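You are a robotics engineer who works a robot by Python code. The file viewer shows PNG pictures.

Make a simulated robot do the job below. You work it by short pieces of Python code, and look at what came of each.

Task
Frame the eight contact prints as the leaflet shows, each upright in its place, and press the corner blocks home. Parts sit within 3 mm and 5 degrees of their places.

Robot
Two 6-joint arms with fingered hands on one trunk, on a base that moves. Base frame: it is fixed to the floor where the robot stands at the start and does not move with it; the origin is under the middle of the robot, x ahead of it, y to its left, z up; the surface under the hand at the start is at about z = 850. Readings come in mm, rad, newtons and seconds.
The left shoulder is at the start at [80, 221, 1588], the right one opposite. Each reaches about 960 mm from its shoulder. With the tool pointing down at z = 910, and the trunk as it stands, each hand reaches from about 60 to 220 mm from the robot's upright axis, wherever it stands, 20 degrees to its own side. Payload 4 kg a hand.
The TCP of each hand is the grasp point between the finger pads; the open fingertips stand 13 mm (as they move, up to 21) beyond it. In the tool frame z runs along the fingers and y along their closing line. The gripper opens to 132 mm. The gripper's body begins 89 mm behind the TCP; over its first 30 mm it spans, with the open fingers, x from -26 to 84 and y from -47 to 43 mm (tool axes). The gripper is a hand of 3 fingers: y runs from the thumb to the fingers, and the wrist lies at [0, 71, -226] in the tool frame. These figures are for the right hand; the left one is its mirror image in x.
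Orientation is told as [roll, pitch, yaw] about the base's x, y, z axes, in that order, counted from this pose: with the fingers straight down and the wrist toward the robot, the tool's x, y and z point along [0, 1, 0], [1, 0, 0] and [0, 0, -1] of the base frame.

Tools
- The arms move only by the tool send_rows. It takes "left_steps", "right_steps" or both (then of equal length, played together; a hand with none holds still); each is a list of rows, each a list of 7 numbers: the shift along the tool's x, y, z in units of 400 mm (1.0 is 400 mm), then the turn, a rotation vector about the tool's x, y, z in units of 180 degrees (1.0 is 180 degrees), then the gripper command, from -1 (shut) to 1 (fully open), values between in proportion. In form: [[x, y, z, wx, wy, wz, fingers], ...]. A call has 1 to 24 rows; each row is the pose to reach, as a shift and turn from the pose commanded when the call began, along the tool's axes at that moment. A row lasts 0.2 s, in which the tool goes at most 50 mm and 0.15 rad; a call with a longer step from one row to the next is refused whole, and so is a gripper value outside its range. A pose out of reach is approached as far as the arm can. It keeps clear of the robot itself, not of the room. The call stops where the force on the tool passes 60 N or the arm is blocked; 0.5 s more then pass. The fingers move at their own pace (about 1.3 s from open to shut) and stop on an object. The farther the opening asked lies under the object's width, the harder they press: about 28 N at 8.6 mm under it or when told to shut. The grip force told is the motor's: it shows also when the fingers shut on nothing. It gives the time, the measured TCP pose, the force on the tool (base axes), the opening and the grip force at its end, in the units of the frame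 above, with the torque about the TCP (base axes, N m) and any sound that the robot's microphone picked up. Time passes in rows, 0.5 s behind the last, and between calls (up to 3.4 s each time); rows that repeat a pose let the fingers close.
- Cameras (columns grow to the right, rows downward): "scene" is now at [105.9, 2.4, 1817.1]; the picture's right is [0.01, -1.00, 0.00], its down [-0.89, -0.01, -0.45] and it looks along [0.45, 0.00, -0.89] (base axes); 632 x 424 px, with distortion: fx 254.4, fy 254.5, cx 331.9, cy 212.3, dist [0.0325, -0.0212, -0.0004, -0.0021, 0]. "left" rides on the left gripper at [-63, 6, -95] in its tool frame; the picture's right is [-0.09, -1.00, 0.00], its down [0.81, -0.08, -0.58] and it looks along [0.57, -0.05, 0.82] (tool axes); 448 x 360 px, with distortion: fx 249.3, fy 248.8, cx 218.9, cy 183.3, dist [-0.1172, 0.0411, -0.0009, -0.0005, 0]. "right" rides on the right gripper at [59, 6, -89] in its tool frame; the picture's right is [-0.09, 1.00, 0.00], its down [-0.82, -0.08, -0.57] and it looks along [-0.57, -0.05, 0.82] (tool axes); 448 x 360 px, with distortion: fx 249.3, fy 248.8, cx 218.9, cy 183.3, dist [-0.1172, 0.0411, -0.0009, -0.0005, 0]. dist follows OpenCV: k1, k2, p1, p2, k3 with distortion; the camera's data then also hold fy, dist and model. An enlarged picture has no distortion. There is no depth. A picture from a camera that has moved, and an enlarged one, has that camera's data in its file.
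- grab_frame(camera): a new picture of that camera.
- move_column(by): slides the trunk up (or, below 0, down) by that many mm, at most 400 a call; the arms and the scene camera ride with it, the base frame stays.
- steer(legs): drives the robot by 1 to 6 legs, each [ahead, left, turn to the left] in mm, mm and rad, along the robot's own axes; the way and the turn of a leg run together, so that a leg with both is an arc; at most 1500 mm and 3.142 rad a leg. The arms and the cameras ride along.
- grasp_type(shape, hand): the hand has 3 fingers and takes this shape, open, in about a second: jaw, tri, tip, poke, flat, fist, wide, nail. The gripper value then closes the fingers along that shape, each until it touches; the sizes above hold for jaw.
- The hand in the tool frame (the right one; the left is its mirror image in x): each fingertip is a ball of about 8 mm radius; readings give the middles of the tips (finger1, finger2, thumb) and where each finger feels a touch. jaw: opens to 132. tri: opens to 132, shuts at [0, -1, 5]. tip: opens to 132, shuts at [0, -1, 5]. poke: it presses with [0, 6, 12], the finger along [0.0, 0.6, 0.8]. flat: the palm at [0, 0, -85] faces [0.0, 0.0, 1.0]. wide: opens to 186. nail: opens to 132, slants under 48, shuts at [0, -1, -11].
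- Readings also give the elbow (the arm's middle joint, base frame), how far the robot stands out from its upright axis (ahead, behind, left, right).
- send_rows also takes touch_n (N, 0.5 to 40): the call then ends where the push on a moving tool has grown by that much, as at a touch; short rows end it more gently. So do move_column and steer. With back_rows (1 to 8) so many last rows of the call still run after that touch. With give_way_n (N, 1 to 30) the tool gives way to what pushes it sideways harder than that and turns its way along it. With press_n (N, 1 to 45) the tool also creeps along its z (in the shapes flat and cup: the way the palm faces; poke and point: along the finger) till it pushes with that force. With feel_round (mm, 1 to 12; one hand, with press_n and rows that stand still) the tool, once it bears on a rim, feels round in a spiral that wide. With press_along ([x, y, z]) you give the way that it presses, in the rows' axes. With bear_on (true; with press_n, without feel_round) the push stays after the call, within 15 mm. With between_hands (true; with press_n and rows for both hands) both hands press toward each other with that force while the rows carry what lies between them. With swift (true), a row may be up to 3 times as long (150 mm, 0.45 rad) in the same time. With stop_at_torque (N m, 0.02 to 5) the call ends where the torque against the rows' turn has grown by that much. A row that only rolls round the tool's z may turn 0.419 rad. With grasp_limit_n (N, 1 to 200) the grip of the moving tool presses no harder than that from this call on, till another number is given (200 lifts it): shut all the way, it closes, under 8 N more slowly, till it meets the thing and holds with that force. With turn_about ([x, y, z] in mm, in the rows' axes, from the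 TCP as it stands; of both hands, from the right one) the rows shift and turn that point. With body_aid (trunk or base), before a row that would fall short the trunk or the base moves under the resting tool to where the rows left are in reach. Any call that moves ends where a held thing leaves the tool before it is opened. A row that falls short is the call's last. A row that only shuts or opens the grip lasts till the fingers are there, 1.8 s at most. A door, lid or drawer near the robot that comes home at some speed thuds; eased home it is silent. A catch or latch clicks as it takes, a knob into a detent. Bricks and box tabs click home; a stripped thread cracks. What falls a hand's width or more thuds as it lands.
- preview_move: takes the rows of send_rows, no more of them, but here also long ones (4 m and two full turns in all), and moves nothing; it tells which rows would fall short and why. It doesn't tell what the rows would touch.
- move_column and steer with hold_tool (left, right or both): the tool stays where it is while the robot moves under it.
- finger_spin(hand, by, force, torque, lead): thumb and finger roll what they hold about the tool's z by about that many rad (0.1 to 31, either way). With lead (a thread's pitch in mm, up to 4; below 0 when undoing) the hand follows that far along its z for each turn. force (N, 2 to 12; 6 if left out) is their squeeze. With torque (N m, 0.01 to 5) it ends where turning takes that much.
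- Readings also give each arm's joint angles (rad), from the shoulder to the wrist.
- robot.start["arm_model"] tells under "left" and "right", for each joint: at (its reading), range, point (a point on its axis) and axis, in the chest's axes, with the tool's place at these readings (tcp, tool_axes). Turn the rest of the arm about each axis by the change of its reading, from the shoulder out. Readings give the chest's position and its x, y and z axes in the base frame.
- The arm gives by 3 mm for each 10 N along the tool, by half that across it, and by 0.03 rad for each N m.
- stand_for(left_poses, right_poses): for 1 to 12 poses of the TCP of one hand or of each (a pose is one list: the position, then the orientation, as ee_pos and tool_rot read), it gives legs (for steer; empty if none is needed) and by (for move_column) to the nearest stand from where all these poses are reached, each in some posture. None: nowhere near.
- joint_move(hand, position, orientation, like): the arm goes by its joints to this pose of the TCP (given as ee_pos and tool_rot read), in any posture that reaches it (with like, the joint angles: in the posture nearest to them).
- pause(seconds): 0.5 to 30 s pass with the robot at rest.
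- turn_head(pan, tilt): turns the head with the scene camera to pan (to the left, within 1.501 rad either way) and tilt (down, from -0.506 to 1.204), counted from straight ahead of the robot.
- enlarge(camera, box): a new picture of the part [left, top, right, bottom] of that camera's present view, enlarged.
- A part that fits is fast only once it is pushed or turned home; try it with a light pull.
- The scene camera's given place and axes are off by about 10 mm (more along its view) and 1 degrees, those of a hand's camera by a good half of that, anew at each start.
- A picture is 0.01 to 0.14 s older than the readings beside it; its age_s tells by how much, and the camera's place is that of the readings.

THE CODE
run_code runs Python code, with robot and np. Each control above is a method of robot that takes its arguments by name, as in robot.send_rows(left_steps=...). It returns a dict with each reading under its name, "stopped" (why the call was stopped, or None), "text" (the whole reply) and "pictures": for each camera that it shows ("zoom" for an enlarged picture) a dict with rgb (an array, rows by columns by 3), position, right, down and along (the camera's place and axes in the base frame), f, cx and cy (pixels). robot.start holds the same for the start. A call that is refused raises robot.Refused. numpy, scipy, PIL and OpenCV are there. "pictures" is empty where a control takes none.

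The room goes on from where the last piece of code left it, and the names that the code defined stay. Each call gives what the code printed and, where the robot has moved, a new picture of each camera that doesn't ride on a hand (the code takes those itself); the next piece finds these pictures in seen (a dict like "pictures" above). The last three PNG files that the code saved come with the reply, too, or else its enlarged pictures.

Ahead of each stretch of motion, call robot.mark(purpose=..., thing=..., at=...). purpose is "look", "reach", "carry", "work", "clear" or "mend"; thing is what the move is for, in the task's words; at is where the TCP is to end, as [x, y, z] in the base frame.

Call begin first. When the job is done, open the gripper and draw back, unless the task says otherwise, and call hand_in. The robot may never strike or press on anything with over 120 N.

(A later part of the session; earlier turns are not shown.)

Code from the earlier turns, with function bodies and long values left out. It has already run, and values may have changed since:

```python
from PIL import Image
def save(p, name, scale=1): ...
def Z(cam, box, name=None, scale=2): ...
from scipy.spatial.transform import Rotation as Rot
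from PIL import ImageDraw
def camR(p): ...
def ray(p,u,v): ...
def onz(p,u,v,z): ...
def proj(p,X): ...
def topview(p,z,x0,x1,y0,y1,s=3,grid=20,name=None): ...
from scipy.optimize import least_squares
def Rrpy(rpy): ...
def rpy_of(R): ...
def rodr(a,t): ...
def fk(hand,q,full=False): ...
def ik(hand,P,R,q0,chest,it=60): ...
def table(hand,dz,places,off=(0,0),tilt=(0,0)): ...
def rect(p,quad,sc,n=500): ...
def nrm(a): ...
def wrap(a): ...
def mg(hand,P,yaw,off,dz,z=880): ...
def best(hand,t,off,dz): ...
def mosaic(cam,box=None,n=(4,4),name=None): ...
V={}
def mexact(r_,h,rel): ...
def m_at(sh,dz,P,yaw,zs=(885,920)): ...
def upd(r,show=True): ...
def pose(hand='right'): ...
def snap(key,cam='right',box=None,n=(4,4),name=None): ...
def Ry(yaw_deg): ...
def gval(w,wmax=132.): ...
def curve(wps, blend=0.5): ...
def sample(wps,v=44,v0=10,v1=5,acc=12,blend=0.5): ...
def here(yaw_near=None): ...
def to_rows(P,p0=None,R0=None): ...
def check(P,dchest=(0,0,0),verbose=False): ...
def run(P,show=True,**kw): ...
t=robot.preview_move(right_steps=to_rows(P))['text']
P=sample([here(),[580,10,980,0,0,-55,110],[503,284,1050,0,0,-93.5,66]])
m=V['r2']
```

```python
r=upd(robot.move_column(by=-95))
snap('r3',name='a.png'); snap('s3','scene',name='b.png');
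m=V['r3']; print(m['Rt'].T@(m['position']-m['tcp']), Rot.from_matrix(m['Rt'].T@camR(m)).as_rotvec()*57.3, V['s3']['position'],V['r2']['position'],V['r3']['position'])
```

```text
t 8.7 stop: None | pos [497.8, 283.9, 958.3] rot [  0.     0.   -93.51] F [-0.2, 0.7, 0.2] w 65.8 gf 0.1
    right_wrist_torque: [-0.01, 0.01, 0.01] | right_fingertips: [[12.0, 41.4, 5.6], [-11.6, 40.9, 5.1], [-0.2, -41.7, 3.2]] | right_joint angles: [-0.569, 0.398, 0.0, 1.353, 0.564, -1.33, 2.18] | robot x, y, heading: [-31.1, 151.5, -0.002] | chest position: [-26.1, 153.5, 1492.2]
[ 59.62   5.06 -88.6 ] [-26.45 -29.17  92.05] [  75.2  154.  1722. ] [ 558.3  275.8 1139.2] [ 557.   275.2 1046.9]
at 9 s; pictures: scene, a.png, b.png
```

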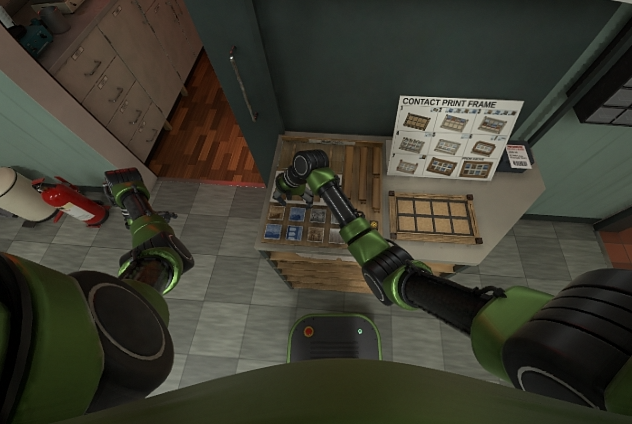

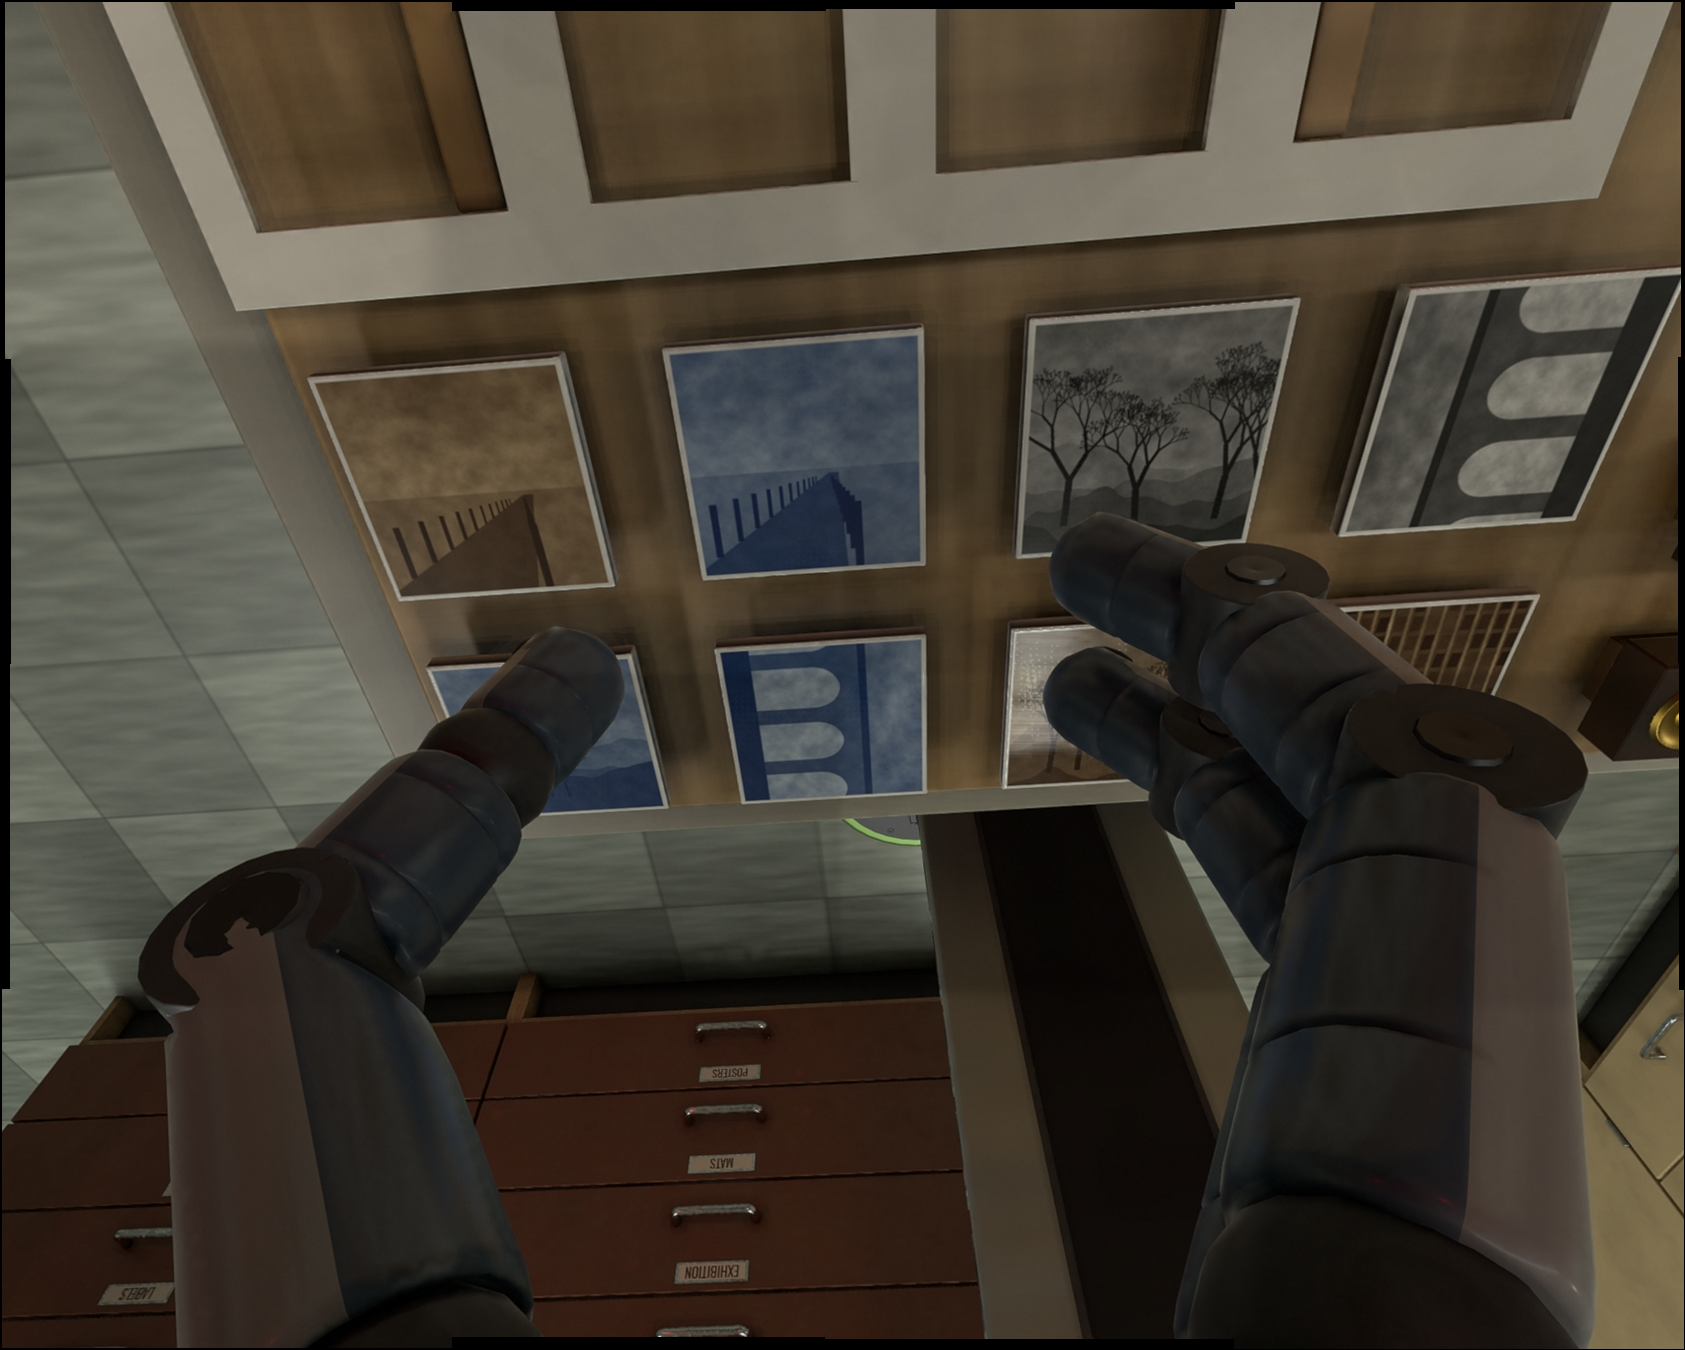

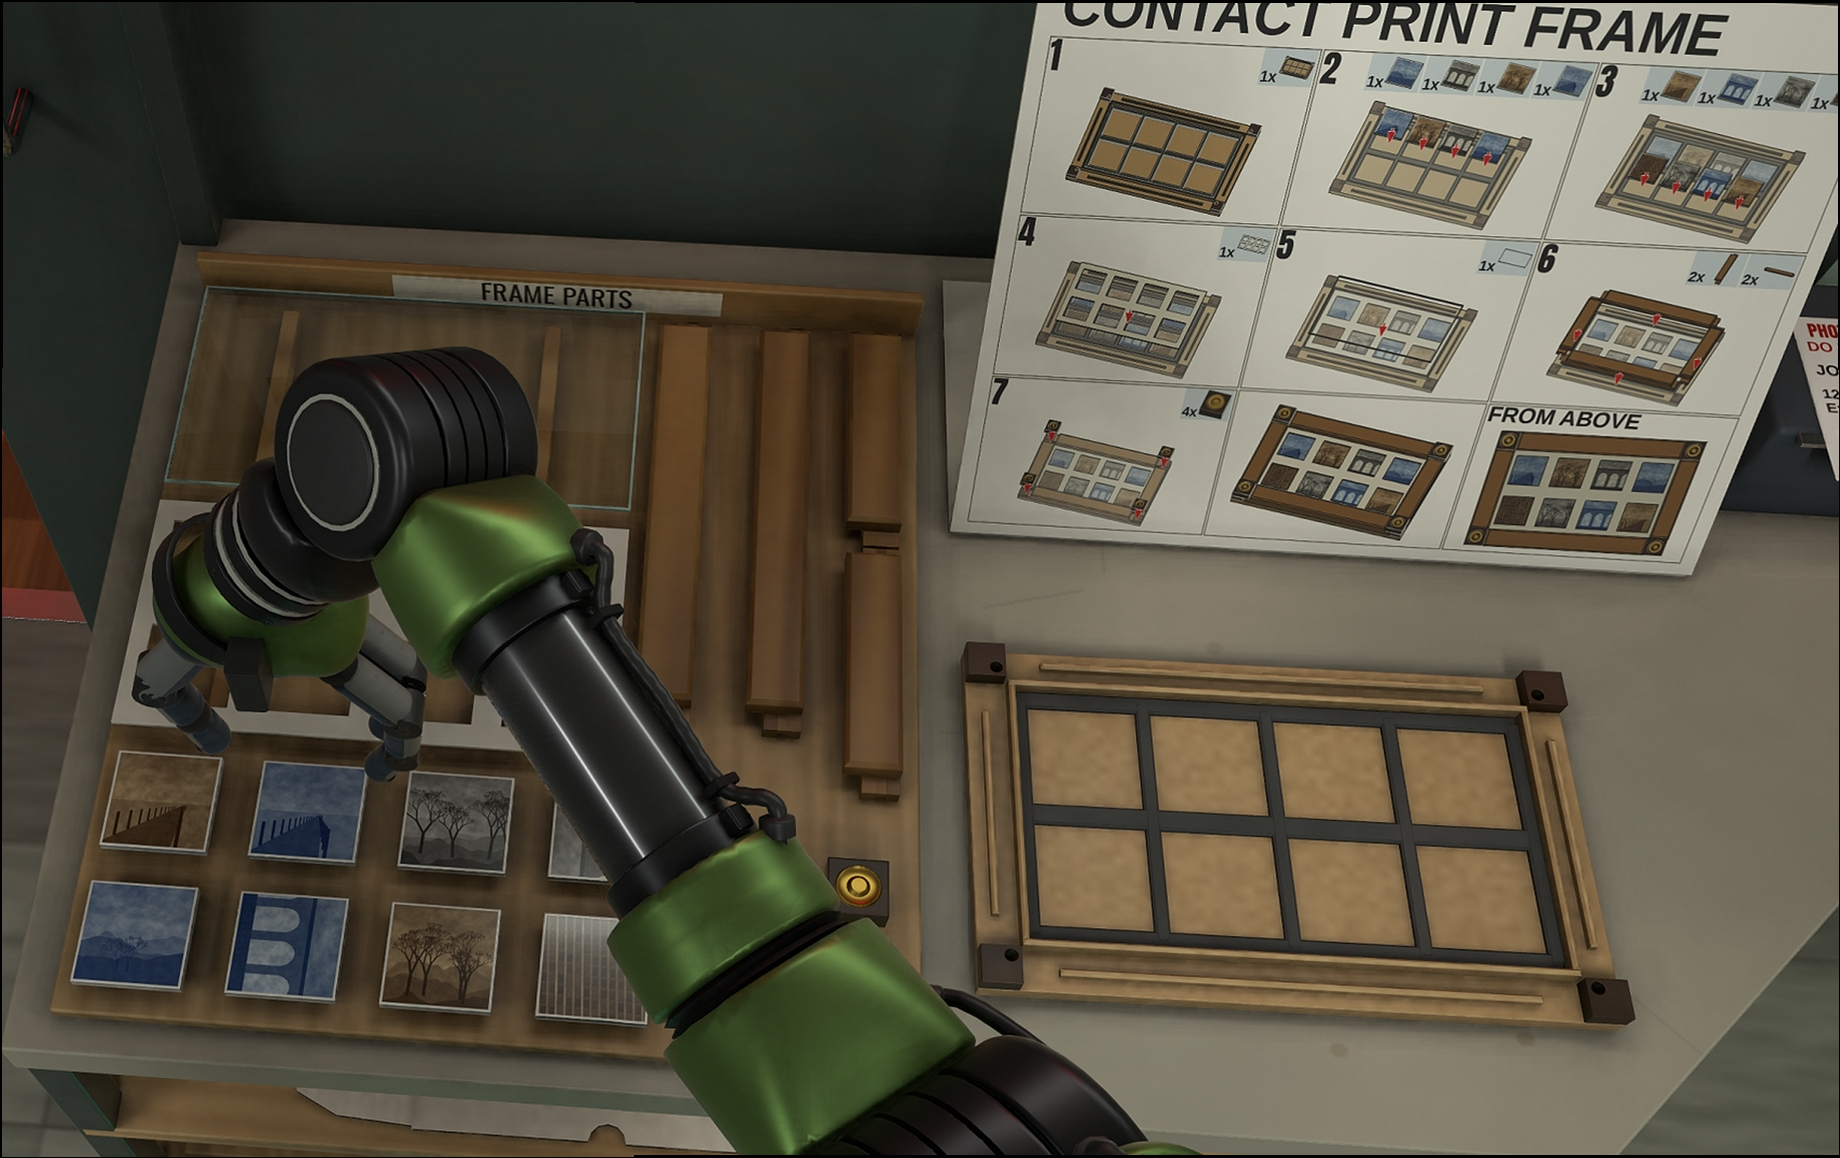

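```python
obs={}
def add(v,name,*pts):
    for i,p in enumerate(pts):
        if p is not None: obs.setdefault(name+(str(i) if len(pts)>1 else ''),{})[v]=p
add('r3','P8_',(308,379),(562,358),(612,586),(399,600)); add('r3','P1_',(663,350),(922,328),(924,565),(703,579)); add('r3','P6_',(1028,319),(1299,299),None,(1016,558)); add('r3','P3_',(1407,289),None,(1574,520),(1342,535)); add('r3','P7_',(716,649),(926,635),(926,793),(743,803))
add('r2','P8_',(460,295),(637,281),(669,456),(510,467)); add('r2','P1_',(711,274),(893,260),(897,439),(735,451)); add('r2','P6_',(967,253),(1155,238),(1131,421),(964,434)); add('r2','P3_',(1228,232),(1423,215),(1369,404),(1198,416)); add('r2','P4_',(527,522),(680,512),(703,643),None); add('r2','P7_',(742,507),(899,497),(902,630),(761,640)); add('r2','P2_',(962,491),(1123,482),None,(961,626))
add('s0','P8_',(163,745),(249,750),(230,833),(140,828)); add('s0','P1_',(282,753),(372,758),(358,843),(266,838)); add('s0','P6_',(407,762),(496,767),(485,852),(393,846)); add('s0','P3_',(532,771),(620,776),(611,862),(519,856)); add('s0','P4_',(130,858),(221,863),(202,953),(108,947)); add('s0','P7_',(256,868),(348,873),(333,963),(238,957)); add('s0','P2_',(385,877),(477,883),(463,974),(369,968)); add('s0','P5_',(513,887),(605,893),(595,983),(499,977))
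add('s1','P8_',(120,736),(223,741),(208,838),(102,833)); add('s1','P1_',(264,746),(369,752),(358,849),(251,844)); add('s1','P5_',(545,901),(656,907),(650,1012),(538,1006)); add('s1','P4_',(93,869),(200,875),(183,977),(74,971));add('s1','P2_',(394,890),(503,897),(494,1001),(383,995))
for n,d in {'hBL':dict(s0=(915,669),s2=(996,648),s3=(996,667),r1=(846,509)),'hFL':dict(s0=(907,924),s1=(1014,943),s2=(1009,943),s3=(1011,955),r1=(237,527)),'hFR':dict(s0=(1403,954),s2=(1593,976),s3=(1598,989),r1=(499,1097)),'hBR':dict(s2=(1540,677),s3=(1538,695),r0=(745,875),r1=(856,1090)),
 'Kbr':dict(s0=(778,863),s1=(861,873),s3=(859,885),r1=(172,208)),'Kbl':dict(s0=(685,857),s1=(751,865),r2=(1545,400)),'Kfl':dict(s0=(675,946),s1=(746,968),r2=(1480,555)),'Kfr':dict(s0=(771,953),s1=(859,976),r2=(1647,545)),
 'mNL':dict(s0=(156,720),s1=(112,708),s2=(107,707),s3=(111,723),r2=(416,244),r3=(237,310)),'mNR':dict(s0=(581,750),s1=(615,741),r2=(1349,164),r3=(1597,198)),'mFL':dict(s0=(210,522),s1=(160,477)),'mFR':dict(s0=(609,548),s1=(632,507)),
 'gNL':dict(s0=(217,505),s1=(165,457),s3=(166,481)),'gNR':dict(s0=(612,529),s1=(633,485),s2=(628,485),s3=(631,509)),'gFL':dict(s0=(262,331),s1=(204,254),s2=(199,254),s3=(206,286)),'gFR':dict(s0=(637,353),s1=(648,280),s2=(643,280),s3=(645,312)),
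 'spot':dict(s0=(1108,651),s2=(1217,627),s3=(1214,648),r0=(818,413),r1=(936,799)),'leafL':dict(s0=(890,547),s2=(951,506),s3=(950,531),r1=(1207,412)),'leafR':dict(s1=(1705,551),s2=(1699,551),s3=(1690,575),r0=(975,1010),r1=(1029,1170)),
 'pk1':dict(s2=(1260,810),s3=(1268,821),r0=(380,493),r1=(612,857))}.items(): obs[n]=d
del obs['pk1']
def adj(m,cal,d=None):
    R=camR(m); U,_,Vt=np.linalg.svd(R); R=U@Vt
    pos=m['position']+R@cal[:3]; R=R@Rot.from_rotvec(cal[3:6]).as_matrix()
    if d is not None: pos=pos+d[:3]; R=Rot.from_rotvec(d[3:]).as_matrix()@R
    o=dict(m); o.update(position=pos,right=R[:,0],down=R[:,1],along=R[:,2]); return o
def tri(cams,uvs):
    A=np.zeros((3,3)); b=np.zeros(3)
    for c,uv in zip(cams,uvs):
        o,d=ray(c,*uv); Pm=np.eye(3)-np.outer(d,d); w=1/max(np.linalg.norm(o-[500,0,860]),200)**2; A+=w*Pm; b+=w*Pm@o
    return np.linalg.solve(A,b)
views=['r0','r1','r2','r3','s0','s1','s2','s3']; names=[n for n in obs if len(obs[n])>1]
X0=np.array([tri([V[v] for v in obs[n]],list(obs[n].values())) for n in names])
def unpack(x): return x[:6],x[6:12],x[12:12+6*len(views)].reshape(-1,6),x[12+6*len(views):].reshape(-1,3)
def resid(x):
    cr,cs,D,X=unpack(x); cams={v:adj(V[v],cr if v[0]=='r' else cs,D[i]) for i,v in enumerate(views)}
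    out=[]
    for v in views:
        ii=[i for i,n in enumerate(names) if v in obs[n]]
        out.append(((proj(cams[v],X[ii])-np.array([obs[names[i]][v] for i in ii]))/1.0).ravel())
    out+= [cr/np.r_[[4]*3,[.008]*3],cs/np.r_[[8]*3,[.015]*3],(D/np.r_[[.4]*3,[.001]*3]).ravel()]
    return np.concatenate(out)
s=least_squares(resid,np.r_[np.zeros(12+6*len(views)),X0.ravel()],x_scale='jac',loss='soft_l1')
cr,cs,D,X=unpack(s.x); sd=np.sqrt(np.diag(np.linalg.inv(s.jac.T@s.jac)))
print('rms',np.sqrt(np.mean(s.fun**2))); print('cr',cr[:3],np.degrees(cr[3:]),sd[:3],np.degrees(sd[3:6])); print('cs',cs[:3],np.degrees(cs[3:]))
for v,d in zip(views,D): print(v,d[:3],np.degrees(d[3:]))
for n,x,e in zip(names,X,sd[12+6*len(views):].reshape(-1,3)): print(n,x,e)
PT=dict(zip(names,X))
```

```text
rms 0.5857465773266985
cr [-0.29 -7.56 -9.96] [0.46 0.04 0.24] [1.31 5.19 7.41] [0.23 0.19 0.2 ]
cs [-2.88 -0.32  6.19] [-0.38 -0.04  0.63]
r0 [ 0.06  0.17 -0.16] [ 0.02 -0.01  0.01]
r1 [-0.09 -0.13  0.17] [-0.02  0.01 -0.02]
r2 [-0.18 -0.06  0.7 ] [0.01 0.02 0.  ]
r3 [ 0.22  0.03 -0.7 ] [-0.02 -0.03  0.  ]
s0 [0.06 0.   0.05] [-0.   -0.01  0.03]
s1 [-0.05 -0.04 -0.02] [-0.01  0.01 -0.  ]
s2 [0.02 0.01 0.02] [ 0.02 -0.01 -0.03]
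s3 [-0.02  0.04 -0.07] [-0.    0.02 -0.  ]
P8_0 [536.33 391.85 858.57] [1.41 1.69 9.22]
P8_1 [532.01 336.23 859.7 ] [1.28 1.5  9.25]
P8_2 [477.22 341.13 859.3 ] [1.45 1.6  9.19]
P8_3 [481.21 396.75 857.53] [1.57 1.79 9.19]
P1_0 [530.05 314.15 858.89] [1.22 1.39 9.24]
P1_1 [525.82 259.12 859.94] [1.12 1.22 9.23]
P1_2 [470.59 263.54 858.92] [1.32 1.38 9.21]
P1_3 [474.59 318.84 857.27] [1.41 1.52 9.19]
P6_0 [523.89 236.95 858.89] [1.1  1.18 9.26]
P6_1 [519.26 181.8  859.83] [1.04 1.13 9.26]
P6_3 [468.51 241.04 858.25] [1.31 1.34 9.22]
P3_0 [517.38 159.67 858.64] [1.03 1.12 9.26]
P3_2 [457.48 108.14 858.34] [1.25 1.28 9.25]
P3_3 [462.47 163.26 858.88] [1.29 1.33 9.25]
P7_0 [454.64 320.36 858.65] [1.51 1.6  9.2 ]
P7_1 [450.7  265.16 859.97] [1.42 1.44 9.2 ]
P7_2 [395.44 269.8  858.74] [1.64 1.62 9.19]
P7_3 [399.4  324.77 858.06] [1.72 1.74 9.18]
P6_2 [464.2  185.47 858.07] [1.29 1.32 9.27]
P3_1 [513.06 104.67 860.25] [1.04 1.12 9.28]
P4_0 [461.07 398.58 857.62] [1.65 1.88 9.19]
P4_1 [456.92 342.73 859.64] [1.53 1.68 9.2 ]
P4_2 [402.04 347.27 858.84] [1.72 1.8  9.17]
P2_0 [448.55 243.29 858.62] [1.37 1.4  9.2 ]
P2_1 [443.8  187.84 860.15] [1.32 1.33 9.21]
P2_3 [392.9  247.09 857.54] [1.58 1.58 9.19]
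P4_3 [405.5  402.35 859.12] [ 2.46  2.5  10.39]
P2_2 [388.95 191.55 858.91] [ 2.25  1.58 10.31]
P5_0 [442.99 166.34 856.24] [ 2.32  1.37 10.4 ]
P5_1 [436.67 110.09 863.51] [ 2.31  1.31 10.37]
P5_2 [383.44 114.11 857.93] [ 2.21  1.48 10.3 ]
P5_3 [385.67 169.68 862.  ] [ 2.22  1.54 10.27]
hBL [587.46 -80.57 857.55] [1.29 1.25 9.16]
hFL [418.71 -69.66 858.04] [1.6  1.56 9.07]
hFR [ 400.36 -360.58  856.49] [2.34 2.48 9.17]
hBR [ 568.91 -371.61  856.54] [2.1  2.25 9.21]
Kbr [451.38   6.75 872.45] [1.38 1.29 9.06]
Kbl [455.76  62.08 872.7 ] [1.25 1.24 9.24]
Kfl [401.63  66.67 871.54] [1.47 1.41 9.23]
Kfr [397.05  11.06 872.5 ] [1.52 1.48 9.26]
mNL [551.98 397.67 861.48] [1.39 1.66 9.21]
mNR [529.76 129.63 862.51] [0.98 1.02 9.26]
mFL [694.64 383.48 865.64] [ 3.81  2.29 10.98]
mFR [675.14 117.96 862.87] [ 3.52  0.78 10.91]
gNL [712.11 383.42 859.44] [ 3.62  2.08 10.67]
gNR [691.69 116.88 859.51] [ 3.07  0.68 10.4 ]
gFL [855.31 371.86 862.41] [ 4.37  1.97 10.84]
gFR [836.07 105.32 860.02] [ 3.94  0.76 10.68]
spot [ 612.03 -210.34  835.38] [1.55 1.5  9.19]
leafL [689.04 -68.86 840.11] [1.81 1.23 9.53]
leafR [ 657.02 -487.87  840.17] [2.5  2.73 9.36]
at 9 s; pictures: none, as the robot has not moved
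```

```python
def crop(m,c,half,sc,draw=None):
    x0,y0=int(c[0]-half[0]),int(c[1]-half[1]); I=Image.fromarray(m['rgb']).crop((x0,y0,x0+2*half[0],y0+2*half[1])).resize((int(2*half[0]*sc),int(2*half[1]*sc)),Image.BICUBIC)
    if draw:
        d=ImageDraw.Draw(I)
        for pts,col in draw:
            q=(np.array(pts)-[x0-0.5,y0-0.5])*sc
            if len(q)==1: d.ellipse([q[0,0]-2,q[0,1]-2,q[0,0]+2,q[0,1]+2],fill=col)
            else: d.line([tuple(a) for a in q],fill=col,width=1)
    return I
def ballc(m,C,r=8):
    d=C-m['position']; L=np.linalg.norm(d); d/=L; a=np.cross(d,[0.3,0.5,0.8]); a/=np.linalg.norm(a); b=np.cross(d,a); t=np.linspace(0,2*np.pi,40)
    return proj(m,C+r*(np.outer(np.cos(t),a)+np.outer(np.sin(t),b)))
def gam(I,g=0.6): return Image.fromarray((255*(np.asarray(I)/255.)**g).astype(np.uint8))
# nominal mount from the mean of the views
Ms=[V[k] for k in('r0','r1','r2','r3')]
MP=np.mean([m['Rt'].T@(m['position']-m['tcp']) for m in Ms],0); MR=Rot.from_matrix([m['Rt'].T@camR(m) for m in Ms]).mean().as_matrix(); print(MP,MR.T)
def toolcam(m): o=dict(m); o.update(position=MP,right=MR[:,0],down=MR[:,1],along=MR[:,2]); return o
ims=[]
for k in('r0','r3'):
    m=toolcam(V[k]); ims.append(gam(crop(m,(850,650),(650,220),1.3,[(ballc(m,t),(255,0,0)) for t in m['tips']])))
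Image.fromarray(np.vstack(ims)).save('a.png')
```

```text
[ 59.33   4.62 -89.04] [[-0.09  1.    0.  ]
 [-0.82 -0.08 -0.57]
 [-0.57 -0.05  0.82]]
at 9 s; pictures: a.png
```

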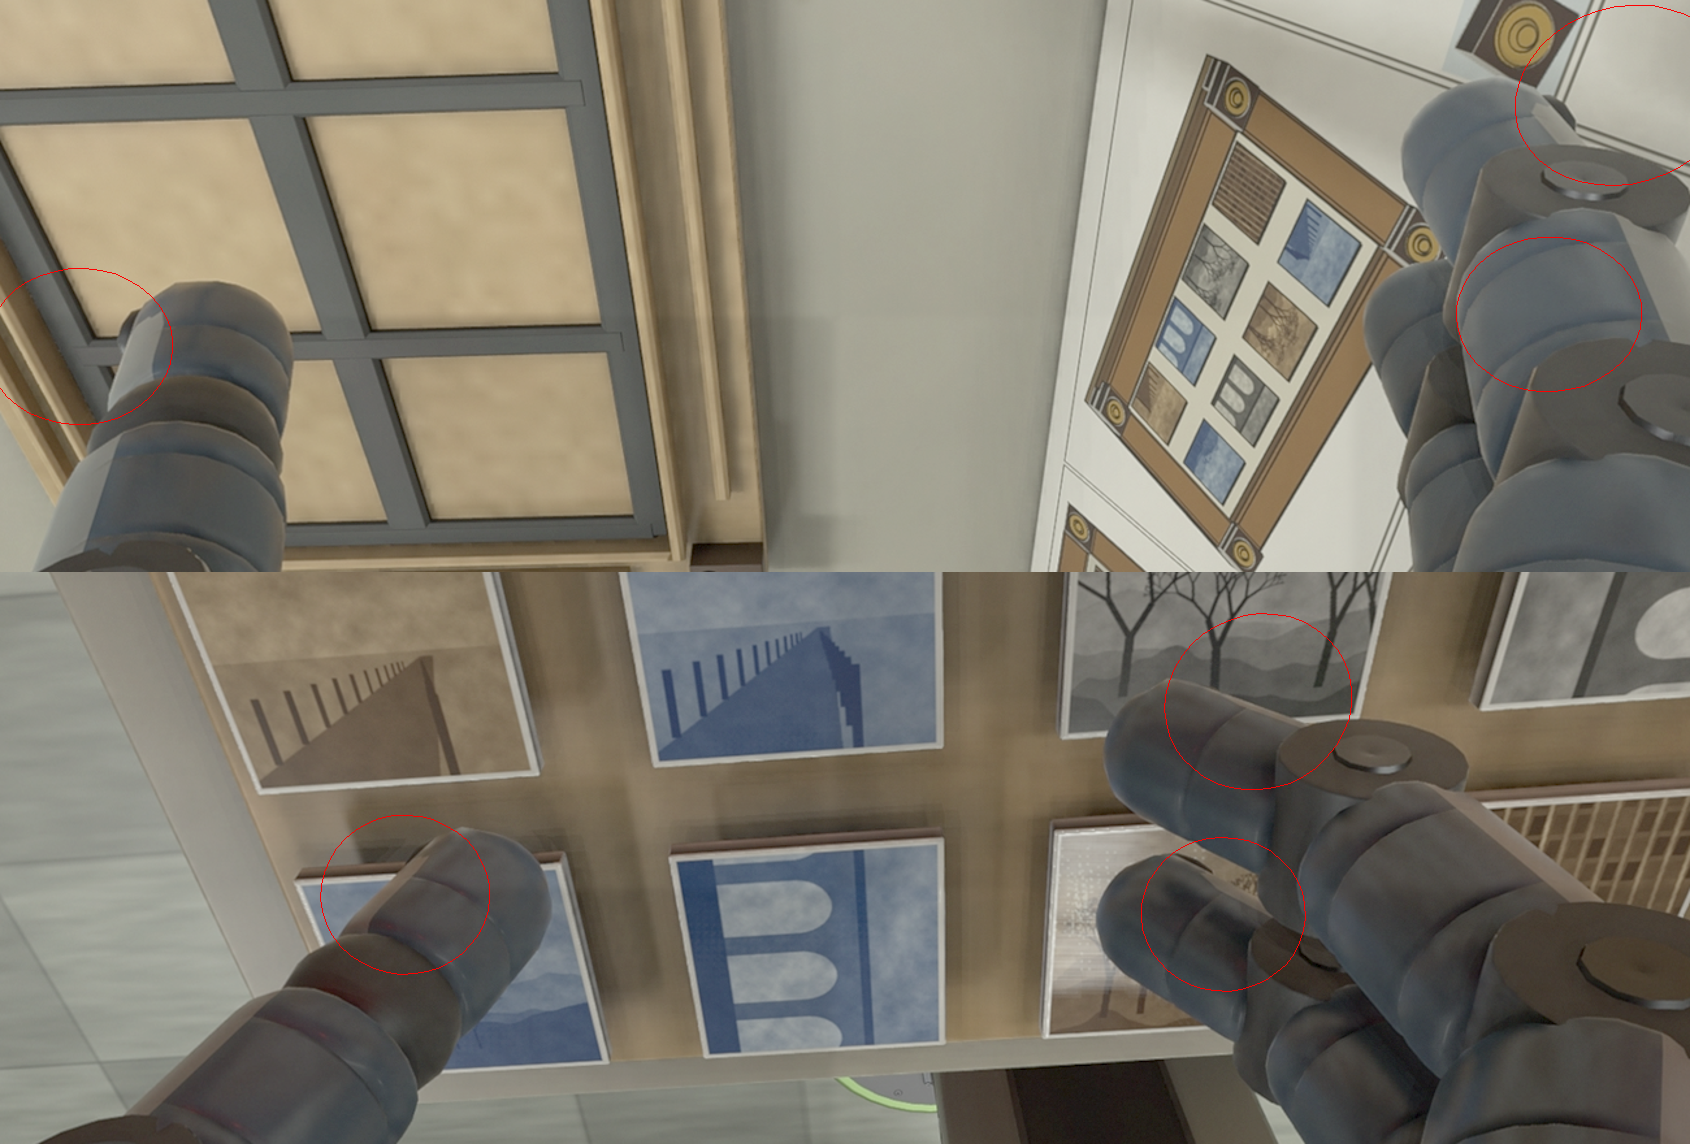

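```python
SIL=[('r0',2,[(425,700),(420,680),(405,660),(385,650),(365,647)]),('r0',0,[(1279,550),(1283,530),(1298,510),(1320,497),(1345,490)]),('r0',1,[(1250,680),(1253,662),(1266,645),(1285,635)]),
('r3',2,[(624,685),(619,662),(604,643),(583,632)]),('r3',0,[(1050,575),(1053,555),(1066,533),(1085,520),(1055,597)]),('r3',1,[(1043,700),(1047,680),(1060,662),(1080,651),(1047,718)])]
def adj(m,cal,d=None):
    R=camR(m); U,_,Vt=np.linalg.svd(R); R=U@Vt
    pos=m['position']+R@cal[:3]; R=R@Rot.from_rotvec(cal[3:6]).as_matrix()
    if d is not None: pos=pos+d[:3]; R=Rot.from_rotvec(d[3:]).as_matrix()@R
    o=dict(m); o.update(position=pos,right=R[:,0],down=R[:,1],along=R[:,2])
    if len(cal)>6: o['f']=m['f']*(1+cal[6])
    return o
def silres(cr,rad=8):
    out=[]
    for k,i,pts in SIL:
        m=adj(toolcam(V[k]),cr); C=m['tips'][i]
        for uv in pts:
            o,d=ray(m,*uv); out.append(np.linalg.norm(np.cross(C-o,d))-rad)
    return np.array(out)
s1_=least_squares(lambda c: np.r_[silres(c)/0.7,(c[3:]-cr[3:])/0.004],np.zeros(6)); print('tips only',s1_.x[:3],np.degrees(s1_.x[3:]),np.round(silres(s1_.x),1))
for useF in (0,1):
    def unpack(x): return x[:7],x[7:14],x[14:14+6*len(views)].reshape(-1,6),x[14+6*len(views):].reshape(-1,3)
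    def resid(x):
        cr,cs,D,X=unpack(x); cams={v:adj(V[v],cr if v[0]=='r' else cs,D[i]) for i,v in enumerate(views)}
        out=[]
        for v in views:
            ii=[i for i,n in enumerate(names) if v in obs[n]]
            out.append(((proj(cams[v],X[ii])-np.array([obs[names[i]][v] for i in ii]))/0.8).ravel())
        fp=0.01 if useF else 1e-5
        out+= [cr/np.r_[[6,6,15],[.01]*3,fp],cs/np.r_[[10,10,25],[.02]*3,fp],(D/np.r_[[.5]*3,[.001]*3]).ravel(),silres(cr)/1.2]
        return np.concatenate(out)
    s=least_squares(resid,np.r_[np.zeros(14+6*len(views)),X0.ravel()],x_scale='jac',loss='soft_l1')
    cr,cs,D,X=unpack(s.x); sd=np.sqrt(np.diag(np.linalg.inv(s.jac.T@s.jac)))
    print('cost',s.cost); print('cr',cr[:3],np.degrees(cr[3:6]),cr[6]*100,'sd',sd[:3],np.degrees(sd[3:6]),sd[6]*100); print('cs',cs[:3],np.degrees(cs[3:6]),cs[6]*100); print(np.round(silres(cr),1))
    PT=dict(zip(names,X))
    for n in('P1_0','P1_2','P3_0','hBL','hFR','spot','mNL','Kbr'): print(n,PT[n])
    for v,d in zip(views,D): print(v,d[:3],np.degrees(d[3:]))
```

```text
tips only [ -1.13  -0.03 -23.42] [ 0.43 -0.09 -0.14] [ 0.4  0.3  0.4  0.4  0.4 -0.5 -0.5 -0.5 -0.4 -0.1 -0.5 -0.3 -0.1 -0.1 -0.5 -0.3  0.   0.5  0.7  0.5  0.2 -0.1  1.   0.1  0.   0.1  0.1  0.1]
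cost 69.90687181075748
cr [ -1.17   0.05 -22.75] [ 0.46 -0.1   0.34] 1.281134567709487e-06 sd [0.55 0.69 0.98] [0.22 0.17 0.14] 0.000999999948202396
cs [-4.01 -8.35 -5.75] [-0.42 -0.04  0.8 ] -7.198465685582069e-07
[ 0.6  0.7  1.   1.   1.  -0.3 -0.5 -0.8 -1.1 -0.8 -0.2 -0.2 -0.4 -0.6 -0.4 -0.1  0.3  0.8  0.9  0.5  0.  -0.5  1.3  0.3  0.1 -0.  -0.2  0.5]
P1_0 [531.3  315.16 873.54]
P1_2 [471.73 264.78 873.6 ]
P3_0 [518.21 160.79 873.21]
hBL [586.63 -79.13 873.38]
hFR [ 399.23 -357.99  872.16]
spot [ 610.79 -208.65  851.07]
mNL [553.47 398.58 876.23]
Kbr [451.23   8.26 888.25]
r0 [ 0.    0.33 -0.23] [ 0.02 -0.    0.01]
r1 [ 0.19 -0.3   0.36] [-0.02 -0.   -0.02]
r2 [-0.38 -0.14  0.49] [ 0.02  0.02 -0.  ]
r3 [ 0.11  0.12 -0.97] [-0.03 -0.01 -0.  ]
s0 [ 0.06 -0.02 -0.06] [-0.    0.    0.03]
s1 [-0.06 -0.06  0.01] [-0.01 -0.   -0.  ]
s2 [ 0.06 -0.    0.07] [ 0.02 -0.01 -0.03]
s3 [-0.05  0.1  -0.01] [-0.01  0.01  0.  ]
cost 69.55996607620074
cr [ -1.3   -0.12 -23.36] [ 0.4  -0.06  0.32] 0.3658527259577029 sd [0.57 0.71 1.36] [0.23 0.18 0.15] 0.5309685454067652
cs [-4.13 -8.96 -3.06] [-0.48 -0.03  0.77] -0.3153812624658755
[ 0.5  0.7  1.   1.   1.  -0.3 -0.5 -0.8 -1.  -0.7 -0.2 -0.2 -0.4 -0.6 -0.4 -0.1  0.3  0.8  0.9  0.5  0.  -0.4  1.3  0.3  0.1 -0.  -0.2  0.4]
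P1_0 [531.05 315.22 873.1 ]
P1_2 [471.45 264.78 873.23]
P3_0 [518.06 160.71 872.77]
hBL [586.58 -79.38 873.04]
hFR [ 399.32 -358.65  871.69]
spot [ 610.81 -209.04  850.74]
mNL [553.2 398.7 875.8]
Kbr [451.09   8.08 887.98]
r0 [ 0.02  0.28 -0.22] [ 0.02 -0.01  0.01]
r1 [ 0.14 -0.25  0.34] [-0.02 -0.   -0.02]
r2 [-0.23 -0.14  0.57] [ 0.02  0.01 -0.  ]
r3 [ 0.04  0.11 -1.17] [-0.03 -0.01 -0.  ]
s0 [ 0.08 -0.03 -0.04] [-0.   -0.    0.03]
s1 [-0.04 -0.06 -0.03] [-0.01 -0.   -0.  ]
s2 [ 0.08 -0.    0.04] [ 0.02 -0.01 -0.03]
s3 [-0.11  0.1   0.04] [-0.01  0.01 -0.  ]
at 9 s; pictures: none, as the robot has not moved
```

```python
CR=np.r_[cr[:6],0]; CS=np.r_[cs[:6],0]
Image.fromarray(np.vstack([gam(crop(V['r1'],(290,540),(160,110),5),0.7),gam(crop(V['r1'],(790,520),(160,110),5),0.7)])).save('a.png')
Image.fromarray(np.vstack([gam(crop(V['r0'],(680,820),(160,110),5),0.7),gam(crop(V['r0'],(160,440),(160,110),5),0.7)])).save('b.png')
p=Z('right',[345,70,415,125]); p2=Z('right',[175,80,275,160]); 
Image.fromarray(np.hstack([gam(Image.fromarray(q['rgb']).resize((896,716),Image.BICUBIC),0.7) for q in(p,p2)])).save('c.png')
```

```text
at 9 s; pictures: c.png
```

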